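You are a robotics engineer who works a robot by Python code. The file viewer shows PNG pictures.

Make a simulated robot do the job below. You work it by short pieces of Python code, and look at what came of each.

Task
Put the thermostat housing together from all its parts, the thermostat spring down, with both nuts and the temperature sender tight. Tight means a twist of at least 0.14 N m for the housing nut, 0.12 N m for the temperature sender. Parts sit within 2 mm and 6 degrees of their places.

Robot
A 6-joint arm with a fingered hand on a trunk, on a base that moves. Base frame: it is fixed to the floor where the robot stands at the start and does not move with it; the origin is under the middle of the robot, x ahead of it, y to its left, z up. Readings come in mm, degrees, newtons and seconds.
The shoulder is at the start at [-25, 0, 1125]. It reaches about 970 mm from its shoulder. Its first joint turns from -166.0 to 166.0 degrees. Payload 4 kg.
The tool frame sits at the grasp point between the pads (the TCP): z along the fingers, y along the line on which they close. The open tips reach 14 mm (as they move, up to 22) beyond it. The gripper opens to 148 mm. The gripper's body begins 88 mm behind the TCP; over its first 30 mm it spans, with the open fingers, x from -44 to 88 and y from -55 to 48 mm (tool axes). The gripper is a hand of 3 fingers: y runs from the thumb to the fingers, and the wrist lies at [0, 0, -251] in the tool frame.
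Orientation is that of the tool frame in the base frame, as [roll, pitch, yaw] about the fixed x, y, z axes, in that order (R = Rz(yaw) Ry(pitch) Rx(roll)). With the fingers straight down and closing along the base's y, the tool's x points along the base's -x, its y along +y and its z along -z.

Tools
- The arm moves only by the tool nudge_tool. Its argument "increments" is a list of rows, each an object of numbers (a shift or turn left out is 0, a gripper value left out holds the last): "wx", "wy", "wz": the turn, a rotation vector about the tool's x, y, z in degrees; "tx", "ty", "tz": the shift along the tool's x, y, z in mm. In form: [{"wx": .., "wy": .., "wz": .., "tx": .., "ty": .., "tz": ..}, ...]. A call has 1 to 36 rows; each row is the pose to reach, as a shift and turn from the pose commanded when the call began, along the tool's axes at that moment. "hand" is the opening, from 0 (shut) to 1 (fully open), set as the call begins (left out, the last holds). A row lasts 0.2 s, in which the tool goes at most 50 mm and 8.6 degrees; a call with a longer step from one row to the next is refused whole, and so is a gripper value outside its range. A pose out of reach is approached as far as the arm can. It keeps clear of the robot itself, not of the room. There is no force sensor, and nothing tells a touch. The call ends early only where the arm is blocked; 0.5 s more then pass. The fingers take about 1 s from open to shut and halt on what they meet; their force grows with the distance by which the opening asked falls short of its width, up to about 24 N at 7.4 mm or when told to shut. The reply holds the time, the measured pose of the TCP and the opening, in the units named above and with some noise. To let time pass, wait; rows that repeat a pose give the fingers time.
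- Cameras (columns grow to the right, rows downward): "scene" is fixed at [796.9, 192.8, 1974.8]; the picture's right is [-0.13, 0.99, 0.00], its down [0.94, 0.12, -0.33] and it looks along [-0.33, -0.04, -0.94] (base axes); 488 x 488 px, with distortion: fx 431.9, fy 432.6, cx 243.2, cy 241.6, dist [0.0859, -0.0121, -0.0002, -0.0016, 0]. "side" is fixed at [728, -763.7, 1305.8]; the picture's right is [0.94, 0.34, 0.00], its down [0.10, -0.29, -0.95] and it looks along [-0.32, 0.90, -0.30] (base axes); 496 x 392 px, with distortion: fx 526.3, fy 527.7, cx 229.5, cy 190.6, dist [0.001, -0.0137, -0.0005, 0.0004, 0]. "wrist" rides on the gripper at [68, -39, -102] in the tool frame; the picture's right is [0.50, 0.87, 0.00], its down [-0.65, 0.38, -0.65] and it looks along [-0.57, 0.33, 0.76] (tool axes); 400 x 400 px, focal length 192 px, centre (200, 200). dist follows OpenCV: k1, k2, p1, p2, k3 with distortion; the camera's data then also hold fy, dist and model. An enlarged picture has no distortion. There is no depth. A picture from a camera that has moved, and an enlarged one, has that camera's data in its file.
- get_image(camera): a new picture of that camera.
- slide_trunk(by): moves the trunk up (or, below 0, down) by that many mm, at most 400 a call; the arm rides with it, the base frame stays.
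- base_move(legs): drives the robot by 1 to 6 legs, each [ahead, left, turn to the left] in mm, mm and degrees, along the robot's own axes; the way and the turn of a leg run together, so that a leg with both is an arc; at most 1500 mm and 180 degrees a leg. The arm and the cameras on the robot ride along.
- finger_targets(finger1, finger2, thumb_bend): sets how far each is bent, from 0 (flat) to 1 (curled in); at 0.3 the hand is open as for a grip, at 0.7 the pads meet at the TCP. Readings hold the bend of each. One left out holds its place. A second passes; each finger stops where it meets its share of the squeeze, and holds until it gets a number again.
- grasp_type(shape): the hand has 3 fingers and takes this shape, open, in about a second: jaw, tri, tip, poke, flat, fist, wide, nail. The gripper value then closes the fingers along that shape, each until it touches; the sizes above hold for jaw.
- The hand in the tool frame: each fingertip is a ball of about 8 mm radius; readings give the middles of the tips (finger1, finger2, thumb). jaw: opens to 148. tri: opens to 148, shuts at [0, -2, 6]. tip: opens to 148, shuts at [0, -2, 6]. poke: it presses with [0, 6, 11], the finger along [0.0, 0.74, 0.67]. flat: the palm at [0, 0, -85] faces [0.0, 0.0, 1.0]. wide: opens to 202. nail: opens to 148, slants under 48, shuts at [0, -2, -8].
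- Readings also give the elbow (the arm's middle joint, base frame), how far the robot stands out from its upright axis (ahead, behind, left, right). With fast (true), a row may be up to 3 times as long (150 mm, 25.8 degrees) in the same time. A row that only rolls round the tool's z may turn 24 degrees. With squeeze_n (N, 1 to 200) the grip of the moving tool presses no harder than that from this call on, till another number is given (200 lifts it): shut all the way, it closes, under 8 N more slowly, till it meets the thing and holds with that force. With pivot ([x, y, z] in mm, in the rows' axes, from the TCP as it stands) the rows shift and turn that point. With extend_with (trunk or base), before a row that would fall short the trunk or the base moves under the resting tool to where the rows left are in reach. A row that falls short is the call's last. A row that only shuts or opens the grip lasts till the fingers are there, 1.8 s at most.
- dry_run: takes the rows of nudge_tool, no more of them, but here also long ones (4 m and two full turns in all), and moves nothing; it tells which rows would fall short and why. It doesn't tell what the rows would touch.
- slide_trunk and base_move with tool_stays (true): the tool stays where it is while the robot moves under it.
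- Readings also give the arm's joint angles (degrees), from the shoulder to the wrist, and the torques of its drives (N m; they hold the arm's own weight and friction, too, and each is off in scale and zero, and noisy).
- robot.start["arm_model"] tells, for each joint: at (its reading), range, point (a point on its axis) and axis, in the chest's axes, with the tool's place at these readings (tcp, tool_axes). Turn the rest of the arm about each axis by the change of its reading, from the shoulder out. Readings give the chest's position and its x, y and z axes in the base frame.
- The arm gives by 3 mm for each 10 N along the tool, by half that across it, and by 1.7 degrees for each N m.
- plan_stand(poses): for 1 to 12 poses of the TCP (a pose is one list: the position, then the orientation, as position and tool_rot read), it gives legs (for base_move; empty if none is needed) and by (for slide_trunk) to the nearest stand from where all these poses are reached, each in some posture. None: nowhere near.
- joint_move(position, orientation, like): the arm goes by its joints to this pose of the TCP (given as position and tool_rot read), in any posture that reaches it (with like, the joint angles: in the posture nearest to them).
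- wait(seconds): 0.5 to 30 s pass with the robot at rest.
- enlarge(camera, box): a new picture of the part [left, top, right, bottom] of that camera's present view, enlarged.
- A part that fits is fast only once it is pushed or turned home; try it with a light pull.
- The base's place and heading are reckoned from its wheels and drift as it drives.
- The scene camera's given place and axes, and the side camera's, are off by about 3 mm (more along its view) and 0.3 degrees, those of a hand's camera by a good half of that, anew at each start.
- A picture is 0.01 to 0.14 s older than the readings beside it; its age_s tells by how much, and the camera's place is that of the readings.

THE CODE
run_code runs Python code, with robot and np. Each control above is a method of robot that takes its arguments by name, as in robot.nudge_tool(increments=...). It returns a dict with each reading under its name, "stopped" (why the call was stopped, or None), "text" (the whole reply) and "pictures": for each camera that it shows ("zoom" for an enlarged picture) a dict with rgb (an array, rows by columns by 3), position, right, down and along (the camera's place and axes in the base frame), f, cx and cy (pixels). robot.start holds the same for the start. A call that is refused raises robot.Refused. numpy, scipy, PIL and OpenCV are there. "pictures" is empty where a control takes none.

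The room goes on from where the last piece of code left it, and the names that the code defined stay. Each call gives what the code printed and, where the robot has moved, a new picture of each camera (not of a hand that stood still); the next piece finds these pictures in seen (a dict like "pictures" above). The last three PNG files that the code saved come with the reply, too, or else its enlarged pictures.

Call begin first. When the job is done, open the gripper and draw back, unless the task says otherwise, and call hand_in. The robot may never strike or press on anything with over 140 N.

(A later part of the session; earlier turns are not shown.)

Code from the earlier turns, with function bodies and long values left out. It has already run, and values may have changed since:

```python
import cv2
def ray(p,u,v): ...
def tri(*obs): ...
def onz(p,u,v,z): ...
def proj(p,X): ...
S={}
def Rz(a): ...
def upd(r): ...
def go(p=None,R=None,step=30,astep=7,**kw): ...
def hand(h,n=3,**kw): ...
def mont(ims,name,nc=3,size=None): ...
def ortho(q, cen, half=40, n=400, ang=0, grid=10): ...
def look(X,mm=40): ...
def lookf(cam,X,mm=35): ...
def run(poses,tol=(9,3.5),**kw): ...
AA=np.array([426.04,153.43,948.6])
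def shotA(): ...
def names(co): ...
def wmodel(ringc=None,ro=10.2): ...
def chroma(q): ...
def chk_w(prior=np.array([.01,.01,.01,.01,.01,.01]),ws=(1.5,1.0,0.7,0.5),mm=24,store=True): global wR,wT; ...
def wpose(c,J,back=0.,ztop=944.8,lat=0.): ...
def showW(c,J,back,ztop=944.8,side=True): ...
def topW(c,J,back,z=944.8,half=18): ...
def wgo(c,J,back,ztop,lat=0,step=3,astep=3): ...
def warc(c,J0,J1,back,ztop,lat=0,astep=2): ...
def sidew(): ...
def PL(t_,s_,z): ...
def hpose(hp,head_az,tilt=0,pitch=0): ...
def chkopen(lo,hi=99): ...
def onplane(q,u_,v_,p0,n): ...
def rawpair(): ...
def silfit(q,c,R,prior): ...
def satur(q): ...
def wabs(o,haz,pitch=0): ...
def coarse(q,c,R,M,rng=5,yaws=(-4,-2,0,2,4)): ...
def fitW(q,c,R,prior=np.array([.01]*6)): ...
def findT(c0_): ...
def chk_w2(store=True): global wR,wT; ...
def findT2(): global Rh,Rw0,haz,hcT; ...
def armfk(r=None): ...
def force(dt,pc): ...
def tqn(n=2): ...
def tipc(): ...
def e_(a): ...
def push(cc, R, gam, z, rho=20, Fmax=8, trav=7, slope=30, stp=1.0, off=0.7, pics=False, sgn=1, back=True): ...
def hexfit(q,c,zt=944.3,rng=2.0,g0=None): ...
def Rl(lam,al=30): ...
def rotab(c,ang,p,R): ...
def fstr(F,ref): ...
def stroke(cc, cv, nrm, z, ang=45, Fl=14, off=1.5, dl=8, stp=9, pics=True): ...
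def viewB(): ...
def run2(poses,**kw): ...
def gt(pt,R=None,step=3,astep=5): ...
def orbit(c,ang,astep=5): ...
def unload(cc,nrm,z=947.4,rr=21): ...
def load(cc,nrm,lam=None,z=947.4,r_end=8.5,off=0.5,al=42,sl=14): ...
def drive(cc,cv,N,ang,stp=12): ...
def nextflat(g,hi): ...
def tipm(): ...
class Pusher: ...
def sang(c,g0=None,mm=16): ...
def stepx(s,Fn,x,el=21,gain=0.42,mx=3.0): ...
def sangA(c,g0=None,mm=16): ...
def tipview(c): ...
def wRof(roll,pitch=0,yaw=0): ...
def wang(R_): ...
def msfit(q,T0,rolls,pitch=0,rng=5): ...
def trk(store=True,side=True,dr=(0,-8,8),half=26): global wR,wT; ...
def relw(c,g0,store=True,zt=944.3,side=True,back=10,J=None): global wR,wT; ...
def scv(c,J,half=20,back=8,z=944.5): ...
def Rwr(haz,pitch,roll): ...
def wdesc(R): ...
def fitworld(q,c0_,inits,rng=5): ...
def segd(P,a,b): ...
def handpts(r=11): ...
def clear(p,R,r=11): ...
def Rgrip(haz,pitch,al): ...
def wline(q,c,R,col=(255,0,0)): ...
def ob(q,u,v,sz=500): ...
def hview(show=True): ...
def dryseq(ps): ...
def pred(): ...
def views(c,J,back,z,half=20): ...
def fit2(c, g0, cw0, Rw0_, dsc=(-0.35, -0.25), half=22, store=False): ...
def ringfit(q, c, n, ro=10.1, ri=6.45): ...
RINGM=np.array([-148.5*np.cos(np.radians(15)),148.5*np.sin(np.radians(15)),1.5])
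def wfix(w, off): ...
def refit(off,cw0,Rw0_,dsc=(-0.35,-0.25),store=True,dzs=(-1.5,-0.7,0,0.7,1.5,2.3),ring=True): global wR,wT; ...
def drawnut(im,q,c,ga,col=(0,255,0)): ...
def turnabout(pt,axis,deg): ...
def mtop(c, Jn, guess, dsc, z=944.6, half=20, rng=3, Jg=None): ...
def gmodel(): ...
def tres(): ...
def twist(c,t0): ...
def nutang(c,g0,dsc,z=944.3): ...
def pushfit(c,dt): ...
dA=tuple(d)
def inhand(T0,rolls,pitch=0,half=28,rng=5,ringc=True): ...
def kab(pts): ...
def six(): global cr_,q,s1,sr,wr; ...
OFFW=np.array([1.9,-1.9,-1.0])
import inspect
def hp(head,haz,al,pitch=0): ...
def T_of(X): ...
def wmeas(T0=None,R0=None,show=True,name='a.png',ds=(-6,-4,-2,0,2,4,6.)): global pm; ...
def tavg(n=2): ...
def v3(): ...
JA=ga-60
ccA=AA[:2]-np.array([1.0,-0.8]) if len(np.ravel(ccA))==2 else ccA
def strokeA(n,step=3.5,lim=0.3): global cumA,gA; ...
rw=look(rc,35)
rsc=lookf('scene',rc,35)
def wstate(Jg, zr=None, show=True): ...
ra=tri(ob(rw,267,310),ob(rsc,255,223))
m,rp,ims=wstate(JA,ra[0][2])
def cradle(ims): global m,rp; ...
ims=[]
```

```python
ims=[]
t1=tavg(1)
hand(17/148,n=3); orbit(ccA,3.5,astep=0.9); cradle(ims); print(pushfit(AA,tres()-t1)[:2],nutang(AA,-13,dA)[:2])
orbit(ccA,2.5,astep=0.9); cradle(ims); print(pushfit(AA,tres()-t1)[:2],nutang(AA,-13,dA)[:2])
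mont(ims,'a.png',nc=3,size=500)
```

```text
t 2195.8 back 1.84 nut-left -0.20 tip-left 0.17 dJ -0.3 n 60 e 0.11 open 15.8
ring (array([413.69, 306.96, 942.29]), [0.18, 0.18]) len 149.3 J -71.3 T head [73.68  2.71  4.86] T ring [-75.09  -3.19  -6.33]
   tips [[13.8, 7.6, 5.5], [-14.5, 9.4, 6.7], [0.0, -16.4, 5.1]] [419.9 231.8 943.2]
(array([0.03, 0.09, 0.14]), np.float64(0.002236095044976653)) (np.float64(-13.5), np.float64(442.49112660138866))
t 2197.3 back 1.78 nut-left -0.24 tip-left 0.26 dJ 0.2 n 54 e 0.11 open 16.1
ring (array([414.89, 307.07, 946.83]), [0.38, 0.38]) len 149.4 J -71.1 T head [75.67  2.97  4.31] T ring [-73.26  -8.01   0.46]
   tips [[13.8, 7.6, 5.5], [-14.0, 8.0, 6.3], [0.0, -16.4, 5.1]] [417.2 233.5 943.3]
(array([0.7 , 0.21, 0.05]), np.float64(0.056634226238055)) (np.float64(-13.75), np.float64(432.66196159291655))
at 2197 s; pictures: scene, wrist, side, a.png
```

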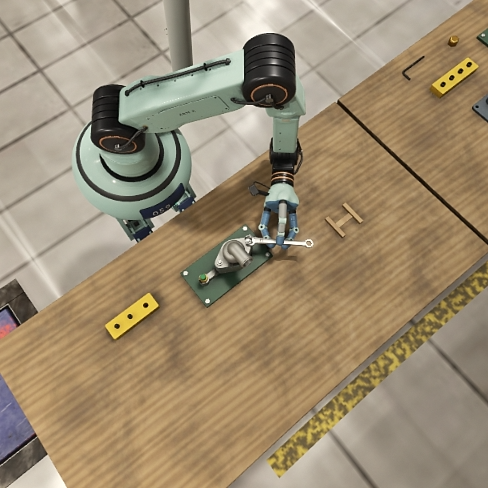

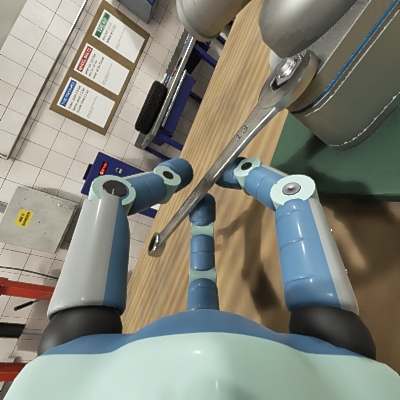

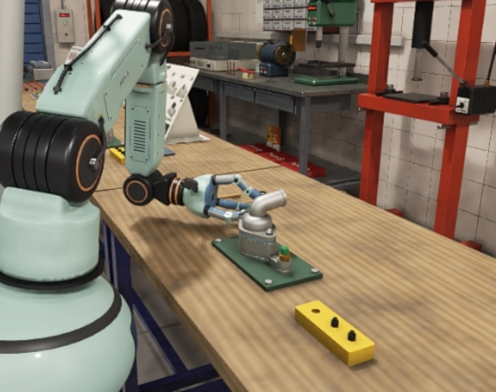

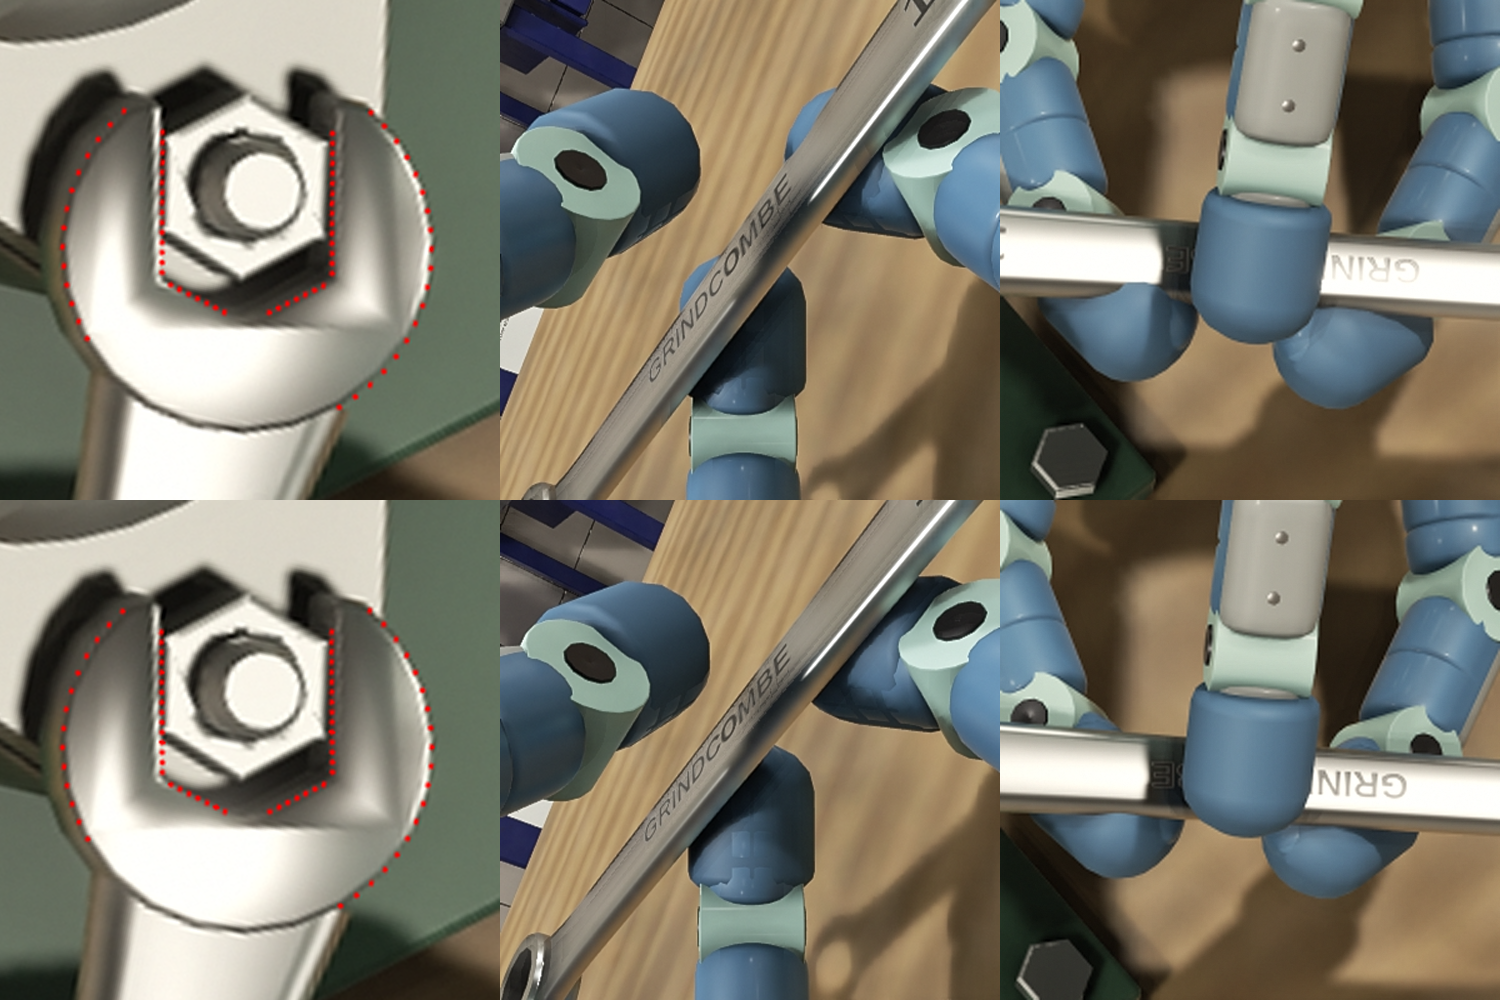

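```python
ims=[]
orbit(ccA,0.9,astep=0.9); go(S['p']-[0,0,1.4],step=0.7)
hand(0,n=2,squeeze_n=7); print(S['r']['opening'],S['r']['fingertips']); cradle(ims)
run([(S['p'],S['R'])]*4,squeeze_n=12); cradle(ims); print(pushfit(AA,tres()-t1)[:2],nutang(AA,-13,dA)[:2])
mont(ims,'a.png',nc=3,size=500)
```

```text
7.7 [[4.9, 4.6, 4.0], [-10.3, 7.6, 4.0], [0.1, -7.3, 5.3]]
t 2200.3 back 5.17 nut-left 0.88 tip-left -1.19 dJ -4.1 n 44 e 0.15 open 6.3
ring (array([420.39, 308.07, 944.23]), [0.54, 0.54]) len 147.0 J -75.2 T head [70.54  0.97  2.68] T ring [-76.07  -7.93   8.32]
   tips [[4.9, 4.6, 4.0], [-10.3, 7.6, 4.0], [0.1, -7.3, 5.3]] [416.2 231.3 941.5]
t 2201.9 back 5.18 nut-left 0.93 tip-left -0.82 dJ 1.5 n 38 e 0.15 open 5.3
ring (array([414.93, 310.42, 940.71]), [0.19, 0.19]) len 149.7 J -73.7 T head [70.51  0.99  2.34] T ring [-79.06  -4.22   3.17]
   tips [[3.8, 5.0, 4.2], [-8.1, 6.3, 4.0], [0.1, -7.3, 5.3]] [416.3 231.2 941.5]
(array([ 0.98,  0.02, -0.25]), np.float64(0.07715905440278446)) (np.float64(-11.0), np.float64(415.3808028744442))
at 2202 s; pictures: scene, wrist, side, a.png
```

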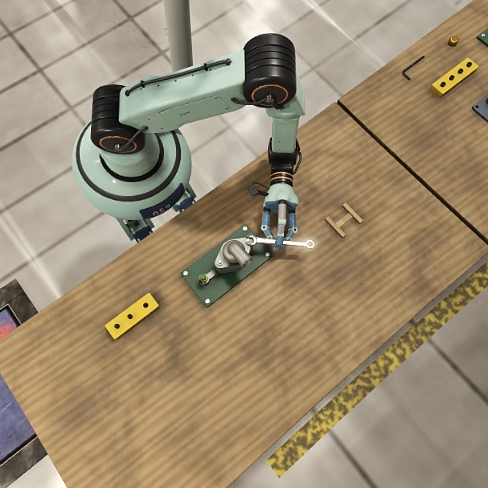

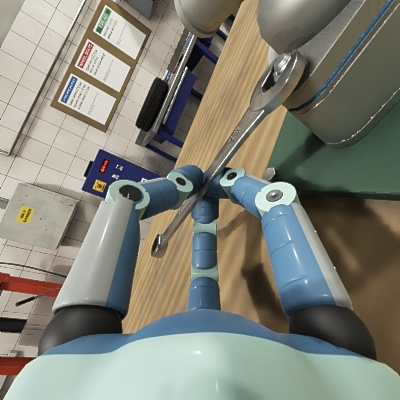

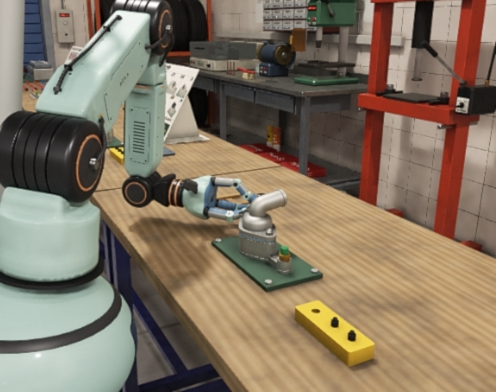

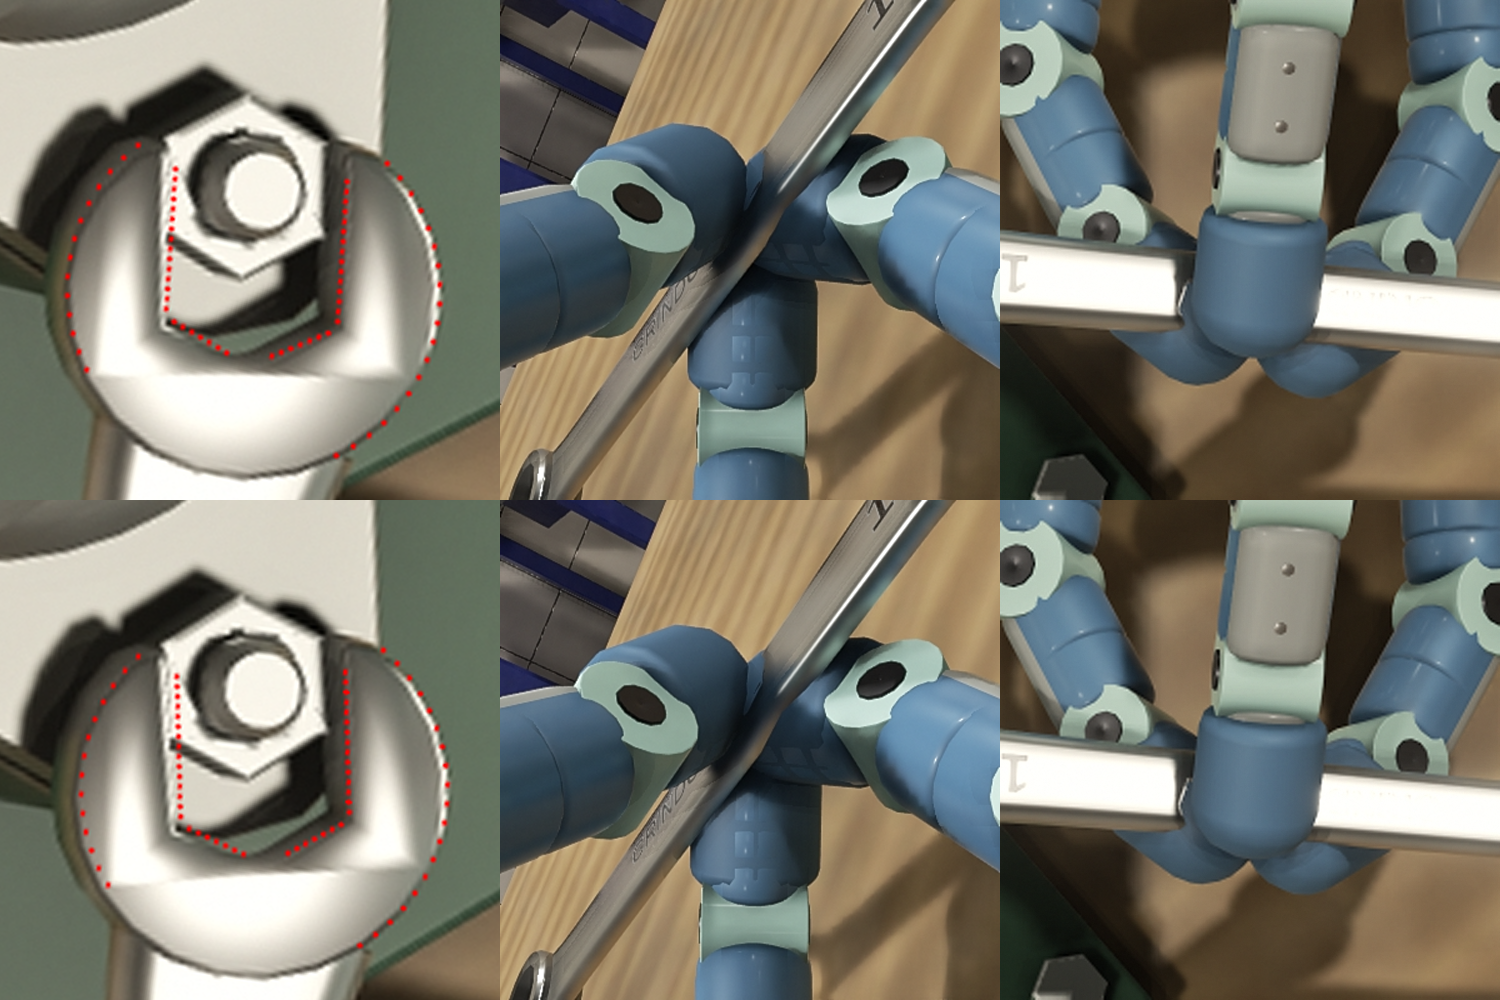

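```python
q,im=scv(AA,JA,20,5,944.5)
c_,R2,ims=refit(S['pm']-S['p'],np.r_[AA[:2],946]-8*e_(JA),Rz(JA),dsc=dA,store=False,dzs=(-2,-1,0,1,2,3))
mont([cv2.resize(im,(600,600)),cv2.resize(look(np.r_[AA[:2],943]-5*e_(JA),22)['rgb'],(600,600)),cv2.resize(hview()[1],(600,600))]+[cv2.resize(i,(600,600)) for i in ims[:3]],'a.png',nc=3)
```

```text
head [424.66 161.34 948.88] [282.39   3.98  -2.2 ] 0.1 [41, 48] 2nd [423.05 161.2  944.48] [270.85   1.22  -3.56] [47, 25]
ring (array([397.28, 307.3 , 942.55]), [0.67, 0.67]) 148.6 -> [280.64   3.02  -2.11]
t 2202 5.3 [[3.8, 5.0, 4.2], [-8.1, 6.3, 4.0], [0.1, -7.3, 5.3]]
at 2202 s; pictures: a.png
```

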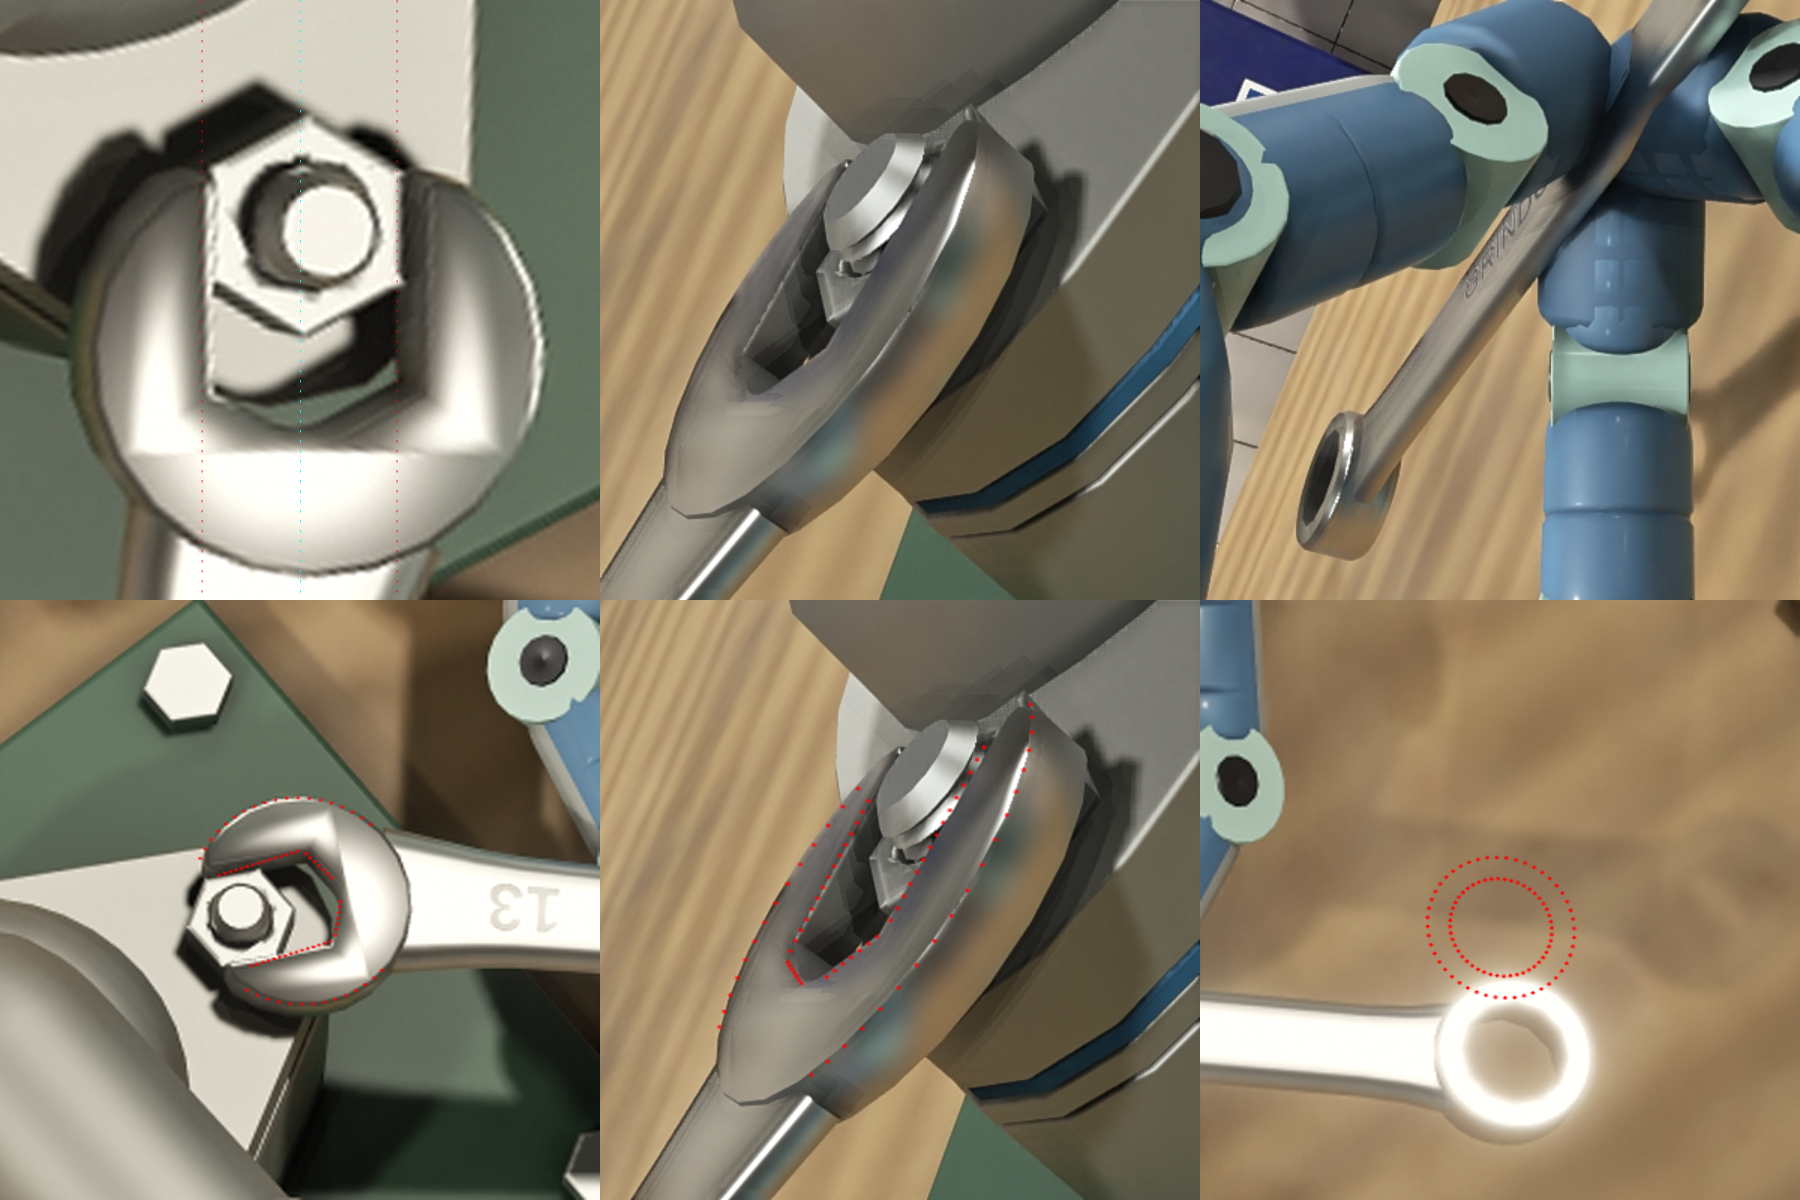

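```python
t1=tavg(1); hd=np.r_[AA[:2],944]-8*e_(JA)-OFFW
P=turnabout(hd,e_(JA-15+90),2.0); go(P[0]-[0,0,1.2],P[1],step=0.7,astep=0.7)
ims=[]
def seeA(ims):
    q,im=scv(AA,JA,20,5,944.5)
    ims+=[cv2.resize(im,(500,500)),cv2.resize(look(np.r_[AA[:2],943]-5*e_(JA),22)['rgb'],(500,500)),cv2.resize(hview(False)[1],(500,500))]
    print('t %.0f'%S['r']['time_s'],S['pm'],S['r']['opening'],S['r']['fingertips'],'nut',nutang(AA,-13,dA)[0],'F',pushfit(AA,tres()-t1)[:2])
upd(robot.wait(seconds=0.5)); seeA(ims)
go(S['p']+1.8*e_(JA),step=0.6); upd(robot.wait(seconds=0.5)); seeA(ims)
mont(ims,'a.png',nc=3)
```

```text
t 2204 [415.6 231.8 943.3] 5.4 [[3.8, 5.0, 4.2], [-8.1, 6.3, 4.0], [0.1, -7.3, 5.3]] nut -11.0 F (array([-0.96, -0.24, -0.17]), np.float64(-0.07583666520514908))
t 2205 [416.2 230.1 943.8] 5.2 [[4.2, 3.8, 4.0], [-8.1, 6.3, 4.0], [0.1, -7.3, 5.3]] nut -16.75 F (array([-1.12, -1.83,  0.09]), np.float64(-0.08639738580485591))
at 2205 s; pictures: scene, wrist, side, a.png
```

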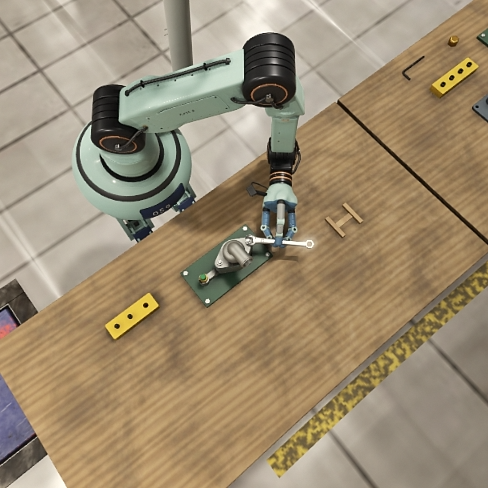

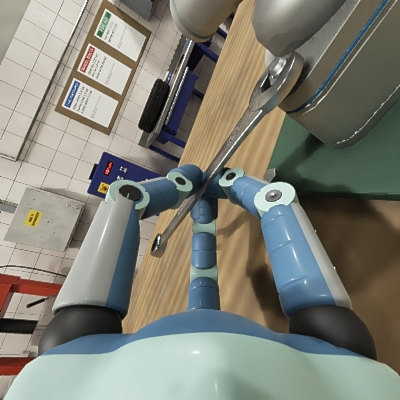

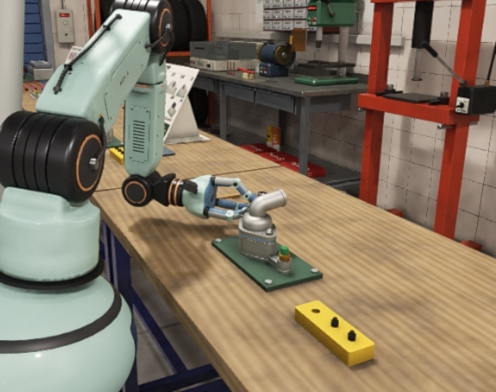

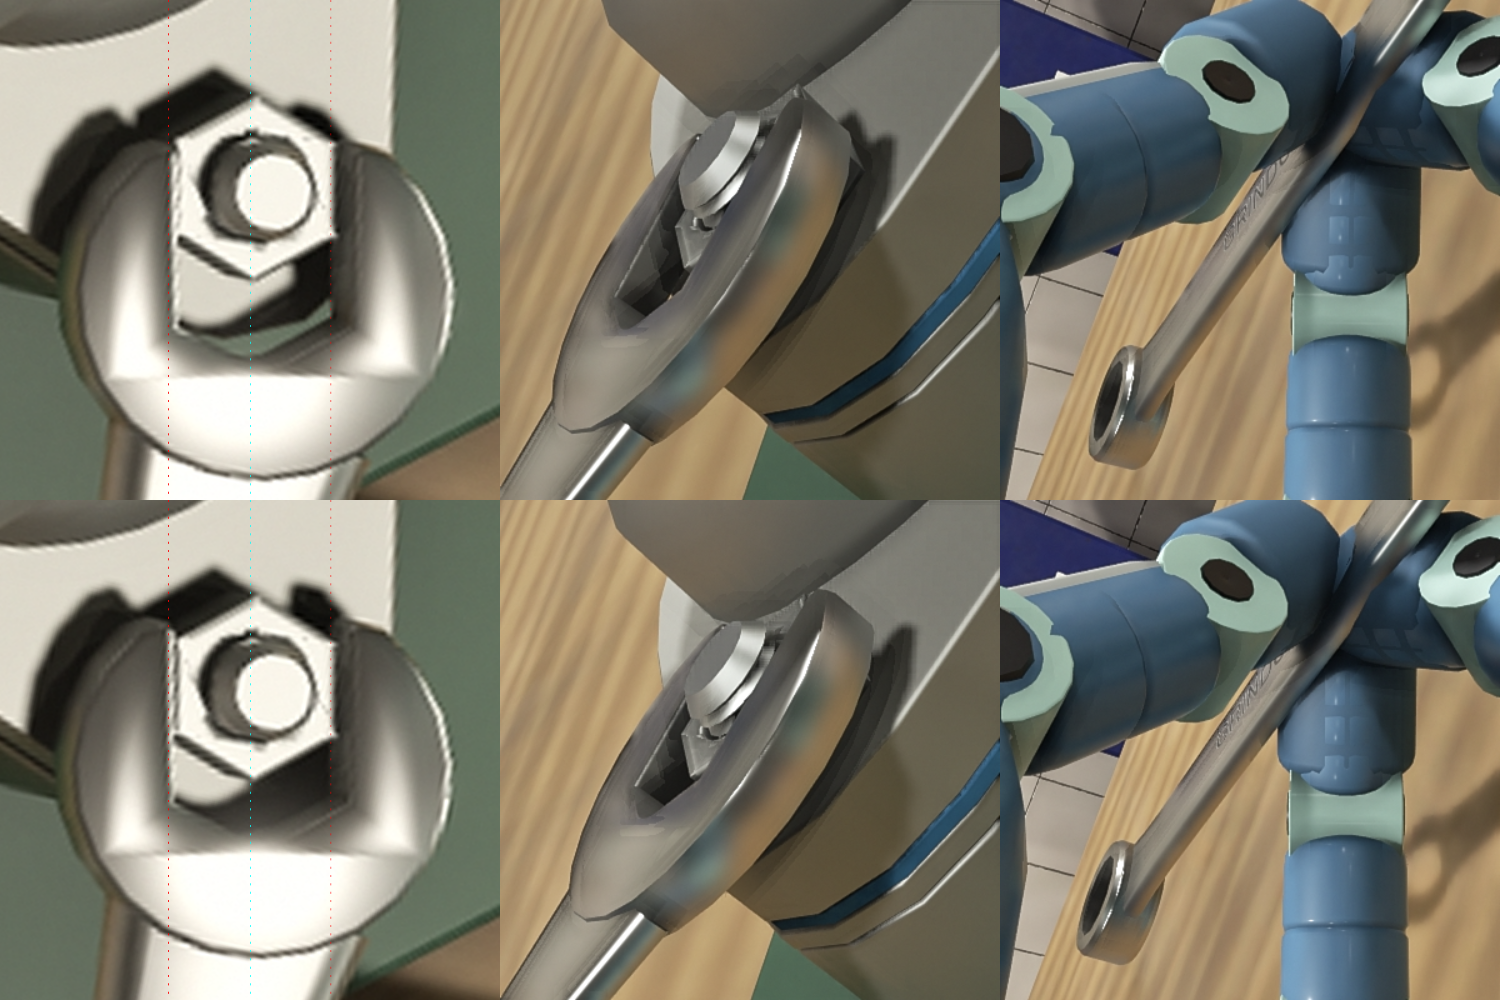

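```python
ims=[]
go(S['p']+1.3*e_(JA)-[0,0,1.4],step=0.6); upd(robot.wait(seconds=0.5)); seeA(ims)
mont(ims,'a.png',nc=3)
```

```text
t 2207 [417.4 230.1 941.2] 5.2 [[4.2, 3.8, 4.0], [-8.1, 6.3, 4.0], [0.1, -7.3, 5.3]] nut -16.75 F (array([-0.05, -2.58, -0.19]), np.float64(-0.003569944225114251))
at 2207 s; pictures: scene, wrist, side, a.png
```

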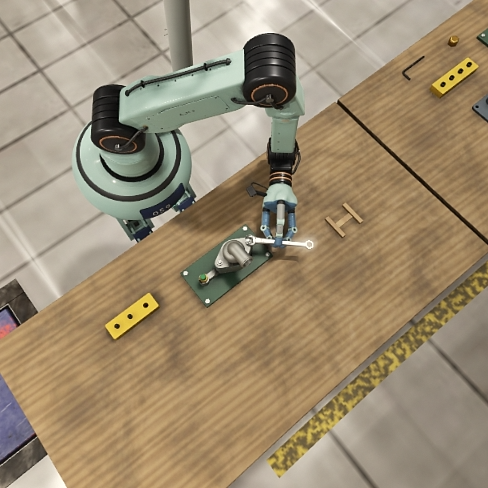

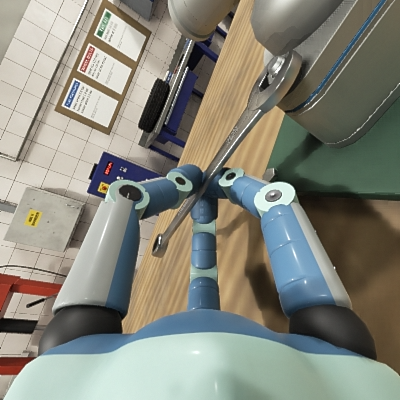

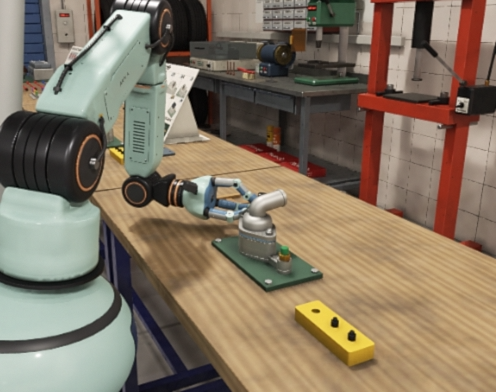

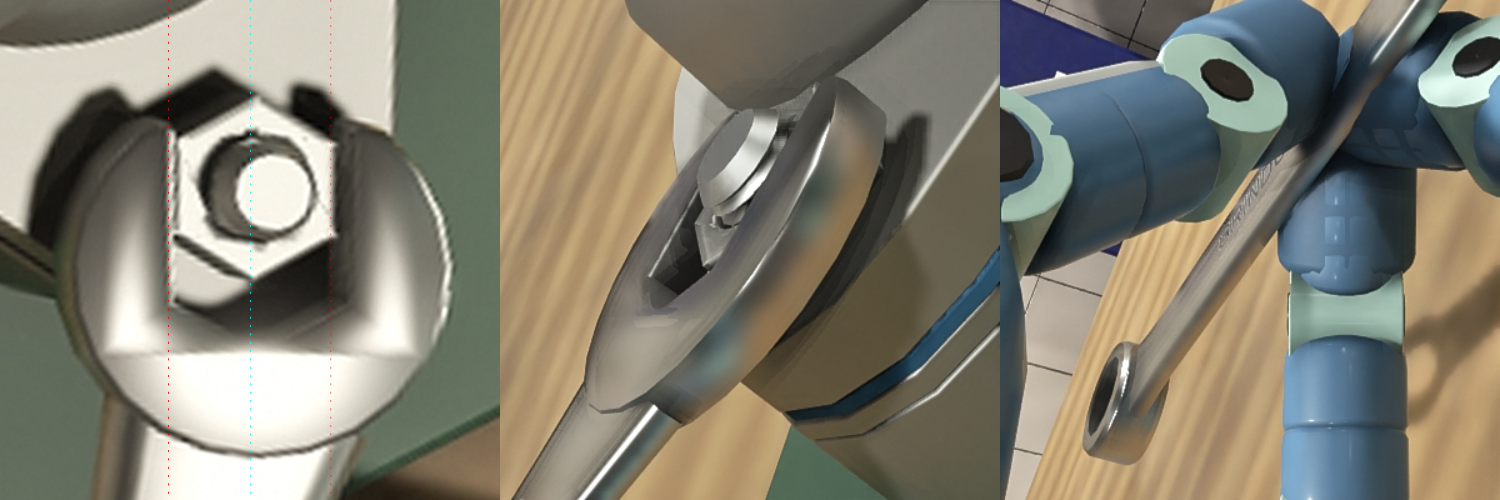

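```python
LOG=[]; cumA=0; tb=tavg(2)
def ringpx():
    z=robot.enlarge(camera='wrist',box=[135,165,235,265])['pictures']['zoom']['rgb']; return z
def loadA(n,step=1.2,lim=0.42,base=None):
    global cumA
    ims=[]
    for i in range(n):
        orbit(ccA,-step,astep=abs(step)/2+0.01); cumA+=step; tt=tavg(1)
        x,T,res=pushfit(AA,tt-(tb if base is None else base))
        m_=mtop(AA,JA,np.r_[AA[:2],944.6]-6*e_(JA),dA,z=945.5,Jg=JA-3)
        LOG.append((cumA,tt,m_['J'],S['pm'].copy()))
        print('  hand %.1f T %.2f F'%(cumA,T),x,'J %.1f'%m_['J'],S['r']['fingertips'])
        ims+=[cv2.resize(m_['im'],(300,300)),cv2.resize(ringpx(),(300,300))]
        if T>lim or S['r']['opening']<1.0: break
    return ims
ims=loadA(5)
mont(ims[0::2]+ims[1::2],'a.png',nc=len(ims)//2)
```

```text
t 2208.9 back 6.42 nut-left 2.04 tip-left -1.98 dJ 1.2 n 17 e 0.25 open 4.7
  hand 1.2 T 0.06 F [ 0.74 -0.47  0.05] J -70.6 [[3.6, 4.0, 4.2], [-9.5, 6.5, 4.3], [-0.1, -8.5, 5.5]]
t 2210.1 back 3.96 nut-left 1.77 tip-left -3.02 dJ -13.5 n 24 e 0.21 open 5.4
  hand 2.4 T 0.09 F [1.19 0.07 0.33] J -85.3 [[2.7, 4.2, 2.7], [-8.4, 6.2, 2.6], [-0.1, -7.4, 5.3]]
t 2211.3 back 5.14 nut-left 1.77 tip-left -2.02 dJ -3.3 n 17 e 0.16 open 5.5
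  hand 3.6 T 0.18 F [ 2.31 -0.8  -0.11] J -75.1 [[3.3, 4.3, 3.2], [-7.8, 5.4, 2.6], [-0.1, -7.4, 5.3]]
t 2212.7 back 3.64 nut-left 1.70 tip-left -2.99 dJ -13.2 n 16 e 0.12 open 3.7
  hand 4.8 T 0.20 F [2.63 2.6  0.25] J -84.9 [[1.5, 4.1, 3.1], [-5.9, 4.2, 1.1], [-0.1, -5.4, 3.7]]
t 2213.8 back 3.73 nut-left 1.84 tip-left -3.06 dJ -12.7 n 18 e 0.19 open 3.7
  hand 6.0 T 0.12 F [1.61 2.11 0.25] J -84.4 [[1.5, 4.1, 3.1], [-5.9, 4.2, 1.1], [-0.1, -5.4, 3.7]]
at 2214 s; pictures: scene, wrist, side, a.png
```

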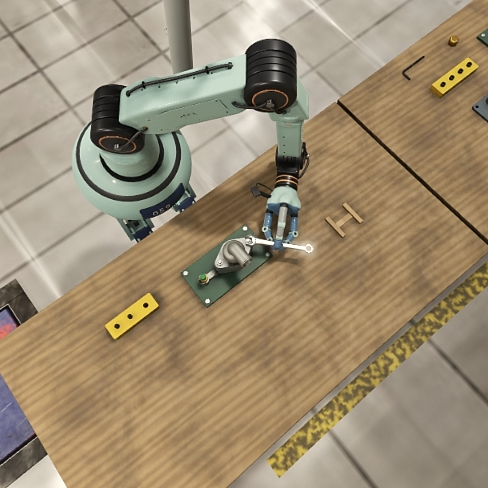

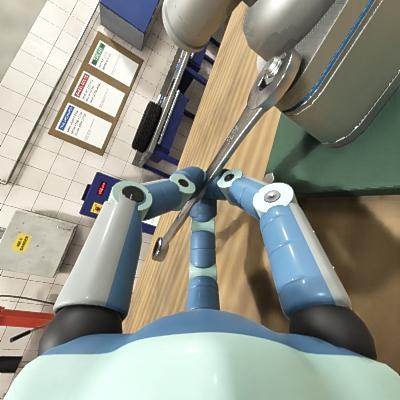

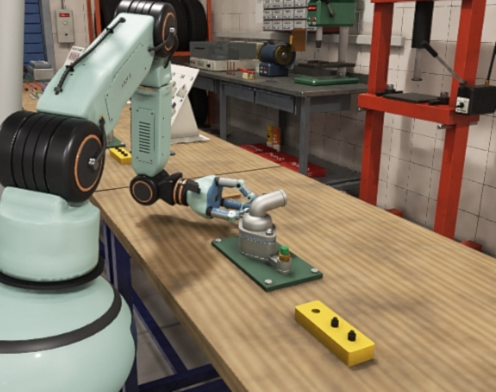

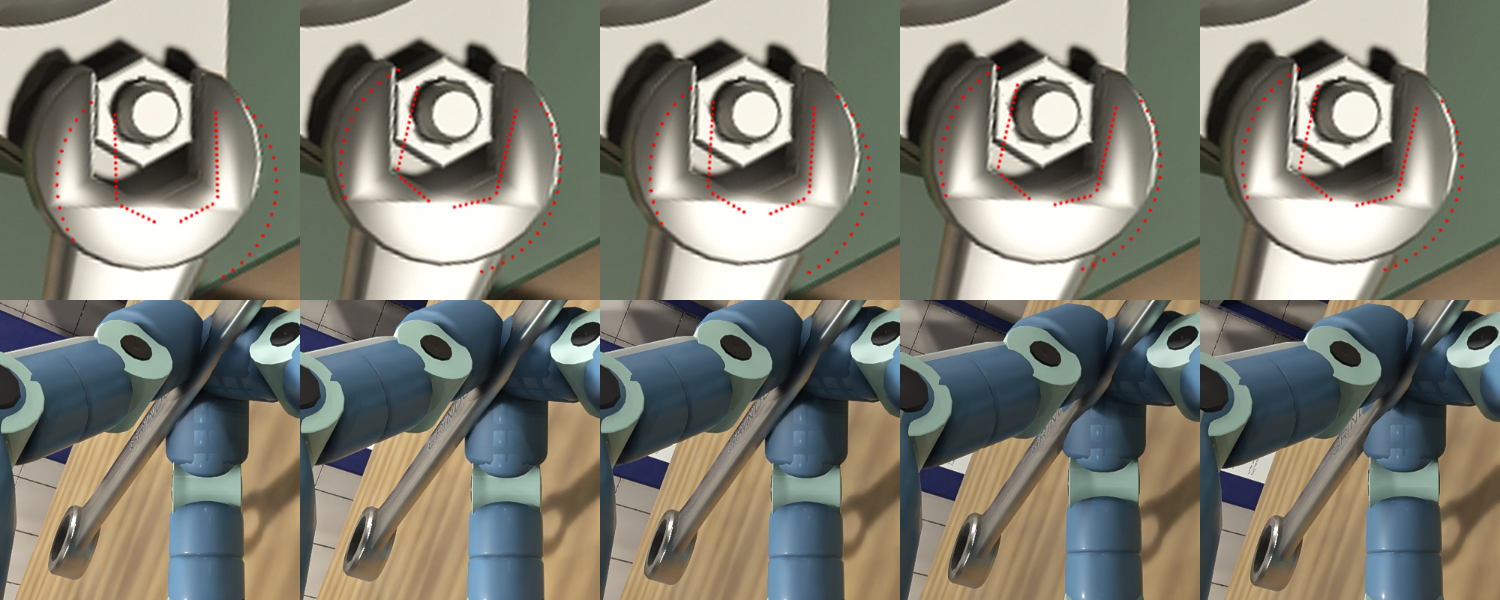

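```python
def nut4(c,g0,dsc,Jn):
    # nut angle from the four edges that do not lie along the jaws; returns corner angle (mod 60) and picture
    q=lookf('scene',np.r_[c[:2],944.3],12); cen=np.r_[c[:2]+np.array(dsc),944.3]; n=600; half=12.
    im=ortho(q,cen,half,n,Jn-90,0); g=cv2.GaussianBlur(im.astype(np.float32).mean(2),(0,0),2.0); k=n/2/half; ctr=(n-1)/2
    d0=(g0-Jn+30)%60-30; angs=[]; im2=im.copy()
    for nd in (60,120,240,300):
        a=np.radians(nd+d0); nv=np.array([np.cos(a),np.sin(a)]); tv=np.array([-nv[1],nv[0]]); ts=np.linspace(-2.9,2.9,25); rr=np.arange(5.7,7.4,0.02); pts=[]
        for t in ts:
            P=rr[:,None]*nv+t*tv; pr=cv2.remap(g,(ctr+k*P[:,0]).astype(np.float32)[None],(ctr-k*P[:,1]).astype(np.float32)[None],cv2.INTER_LINEAR)[0]
            d=-np.gradient(pr); w=np.clip(d-0.5*d.max(),0,None); pts.append((t,(rr*w).sum()/max(w.sum(),1e-6),d.max()))
        pts=np.array(pts); co=np.polyfit(pts[:,0],pts[:,1],1); rs_=np.std(pts[:,1]-np.polyval(co,pts[:,0]))
        angs.append((Jn+d0-np.degrees(np.arctan(co[0]))+60,rs_,pts[:,2].mean()))
        for t,r_,_ in pts: P=r_*nv+t*tv; cv2.circle(im2,(int(ctr+k*P[0]),int(ctr-k*P[1])),2,(255,0,0),-1)
    angs=np.array(angs); w=1/(angs[:,1]+0.02)**2
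    return float((angs[:,0]*w).sum()/w.sum()),angs,im2
def ringJ(Jg):
    r0=np.r_[AA[:2],945.5]-6*e_(Jg)+Rz(Jg)@RINGM
    rsc=dict(lookf('scene',r0,35)); rsc['position']=np.array(rsc['position'])-np.r_[dA,0]; best=None
    gr=cv2.GaussianBlur(rsc['rgb'].astype(np.float32).mean(2),(0,0),1.0); G_=np.hypot(cv2.Sobel(gr,cv2.CV_32F,1,0),cv2.Sobel(gr,cv2.CV_32F,0,1))**0.5
    t=np.linspace(0,2*np.pi,48,endpoint=False); C_=np.stack([np.cos(t),np.sin(t),0*t],1); uv=proj(rsc,np.r_[r0+10.1*C_,r0+7*C_]); sc=rsc['f']/np.linalg.norm(r0-rsc['position'])
    o=np.arange(-16,16.01,0.2)*sc; D=np.stack(np.meshgrid(o,o),-1).reshape(-1,1,2); U=(uv[None]+D).astype(np.float32)
    s=cv2.remap(G_,U[...,0],U[...,1],cv2.INTER_LINEAR).sum(1); d=D[s.argmax(),0]; rp_=onz(rsc,*(proj(rsc,r0)+d),946.5)
    v=AA[:2]-rp_[:2]; im=rsc['rgb'].copy()
    for u_,v_ in uv+d: cv2.circle(im,(int(u_),int(v_)),1,(255,0,0),-1)
    return np.degrees(np.arctan2(v[1],v[0]))+14.4,np.linalg.norm(v),im
g,an,im=nut4(AA,-14,dA,JA); print(g,an); Jw,L_,i2=ringJ(JA-4); print(Jw,L_)
ims=[]; seeA(ims)
mont([im,i2]+ims,'a.png',nc=3,size=500)
```

```text
-14.073163583683574 [[-10.48   0.05   5.83]
 [-14.76   0.04   6.18]
 [-14.38   0.02   7.88]
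 [-14.43   0.02   7.93]]
-76.63093804300401 154.14875019662793
t 2214 [422.8 229.7 941.3] 3.7 [[1.5, 4.1, 3.1], [-5.9, 4.2, 1.1], [-0.1, -5.4, 3.7]] nut -14.25 F (array([ 1.51, -0.4 , -0.19]), np.float64(0.11536522460193384))
at 2214 s; pictures: a.png
```

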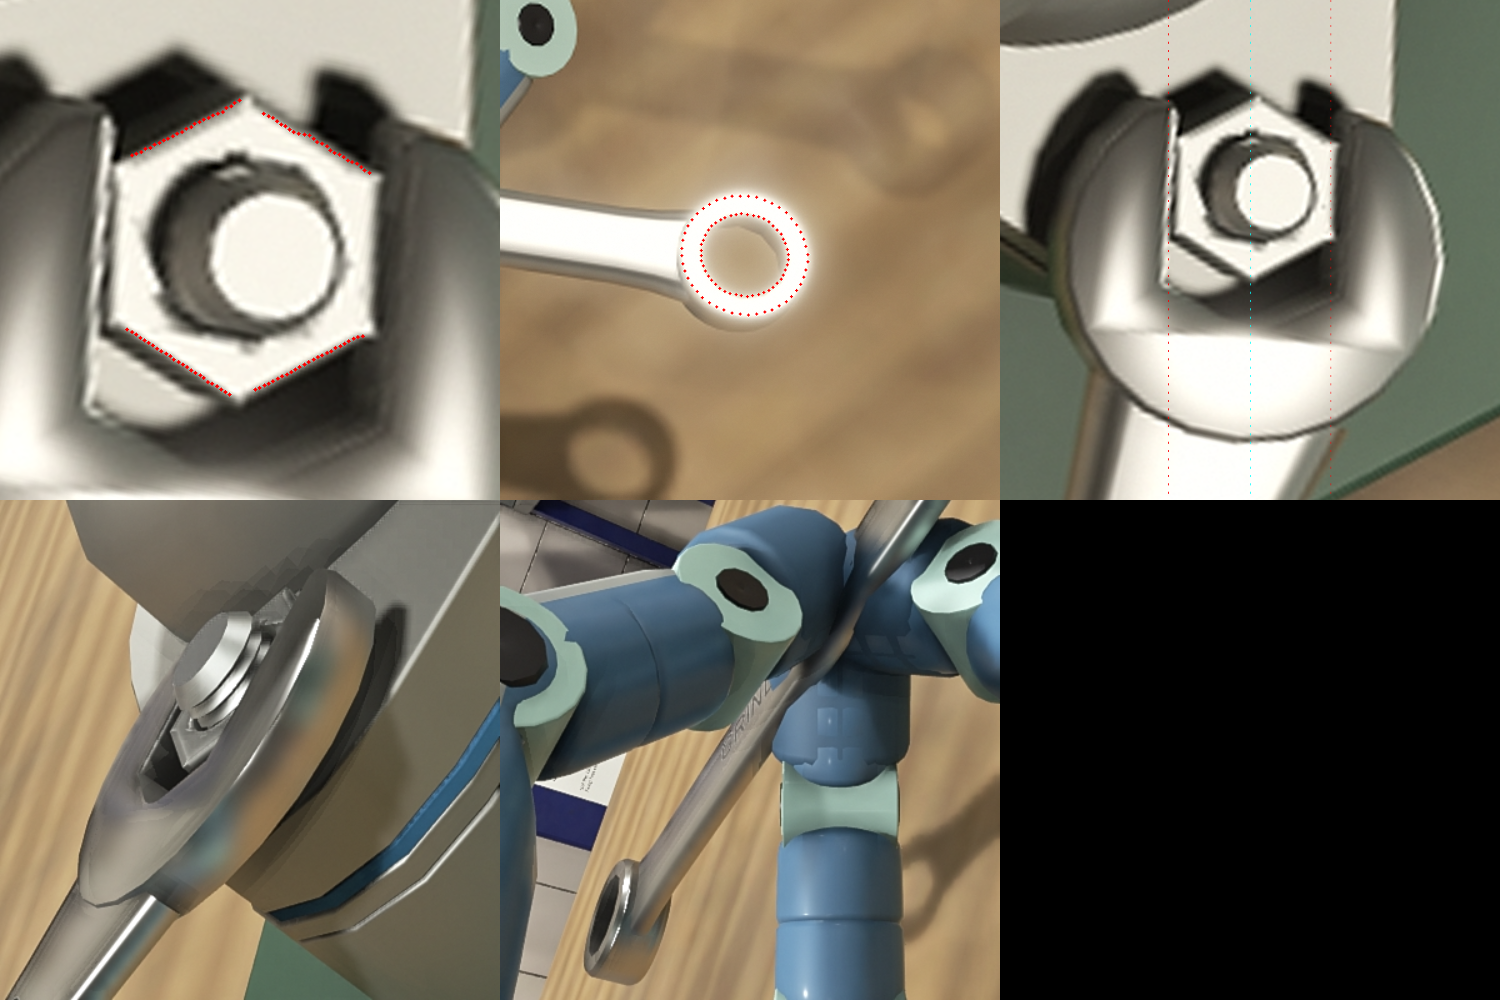

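```python
gA=-14.4; Jw0=Jw; cum0=cumA; LOG=[]
def loadA(n,step=1.2,lim=0.42,base=None,slip=4.5):
    global cumA,gA,Jw
    ims=[]
    for i in range(n):
        orbit(ccA,-step,astep=abs(step)/2+0.01); cumA+=step; tt=tavg(1)
        x,T,res=pushfit(AA,tt-(tb if base is None else base))
        g,an,im=nut4(AA,gA,dA,gA-60); gA=float(np.median(an[1:,0])); Jw,L_,i2=ringJ(Jw-step*0.5)
        lag=(cumA-cum0)+(Jw-Jw0); LOG.append((cumA,tt,gA,Jw,S['pm'].copy()))
        print('hand %.1f wrench %.1f (lag %.1f, L %.1f) nut %.1f  T %.2f F'%(cumA,Jw,lag,L_,gA,T),x,S['r']['opening'],S['r']['fingertips'])
        ims+=[cv2.resize(im,(300,300)),cv2.resize(ringpx(),(300,300))]
        if T>lim or S['r']['opening']<0.9 or abs(lag)>slip: break
    return ims
ims=loadA(4)
mont(ims[0::2]+ims[1::2],'a.png',nc=len(ims)//2)
```

```text
hand 7.2 wrench -77.8 (lag 0.0, L 153.9) nut -14.6  T 0.18 F [2.41 1.29 0.37] 3.7 [[1.5, 4.1, 3.1], [-5.9, 4.2, 1.1], [-0.1, -5.4, 3.7]]
hand 8.4 wrench -78.4 (lag 0.6, L 154.0) nut -14.7  T 0.25 F [ 3.31  2.07 -0.05] 3.7 [[1.5, 4.1, 3.1], [-5.9, 4.2, 1.1], [-0.1, -5.4, 3.7]]
hand 9.6 wrench -78.9 (lag 1.3, L 153.9) nut -14.7  T 0.22 F [2.87 1.15 0.63] 3.8 [[1.5, 4.1, 3.1], [-5.6, 5.4, 2.4], [0.2, -3.6, 4.3]]
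hand 10.8 wrench -79.2 (lag 2.3, L 154.0) nut -14.8  T 0.40 F [5.18 0.6  0.82] 4.1 [[1.5, 4.1, 3.1], [-5.6, 5.4, 2.4], [0.2, -3.6, 4.3]]
at 2218 s; pictures: scene, wrist, side, a.png
```

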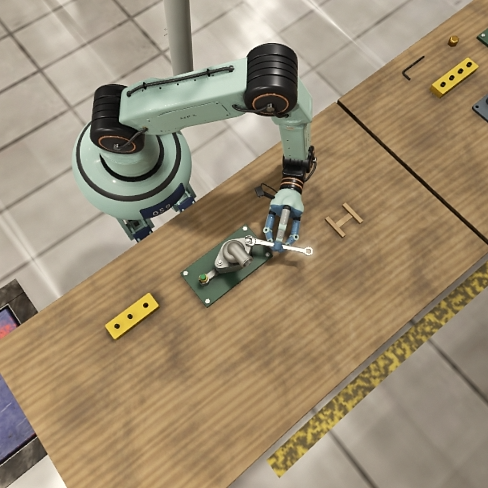

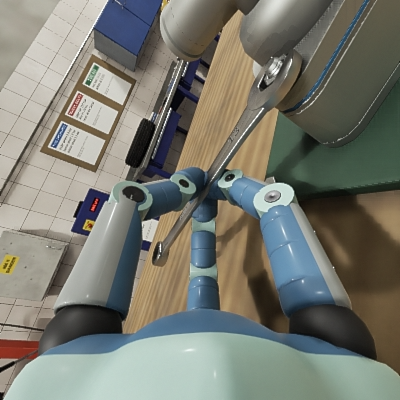

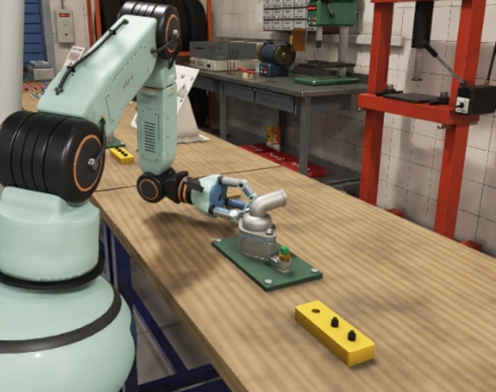

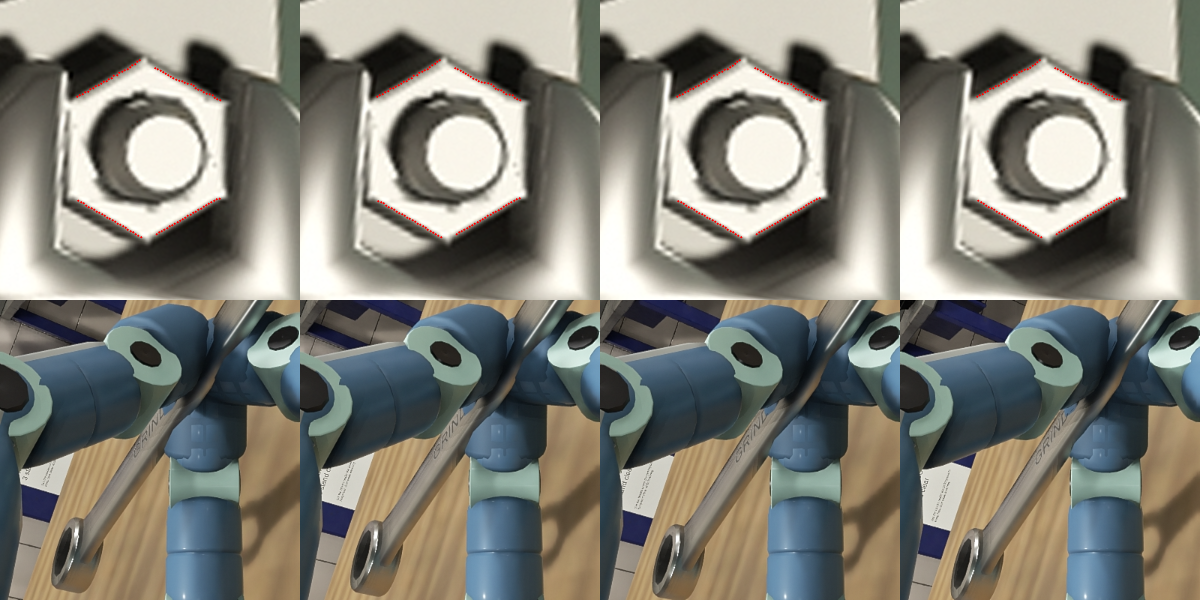

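```python
ims=loadA(1,step=0.8,lim=9)
tL=tavg(3); print('held',pushfit(AA,tL-tb)[:2])
ims+=loadA(4,step=-1.3,lim=9,slip=9)
mont(ims[0::2]+ims[1::2],'a.png',nc=len(ims)//2)
```

```text
hand 11.6 wrench -74.9 (lag 7.4, L 153.7) nut -17.1  T -0.09 F [-1.16  2.1   1.18] 0.9 [[1.9, 1.9, 2.7], [-8.0, 3.7, 4.3], [-0.3, -2.7, 3.8]]
held (array([-0.52,  2.19,  0.78]), np.float64(-0.039849722762278654))
hand 10.3 wrench -74.3 (lag 6.7, L 153.2) nut -16.1  T -0.27 F [-3.52  1.95  0.79] 0.2 [[2.0, 2.4, 4.5], [-5.4, 4.4, 6.8], [0.7, -2.3, 4.9]]
at 2222 s; pictures: scene, wrist, side, a.png
```

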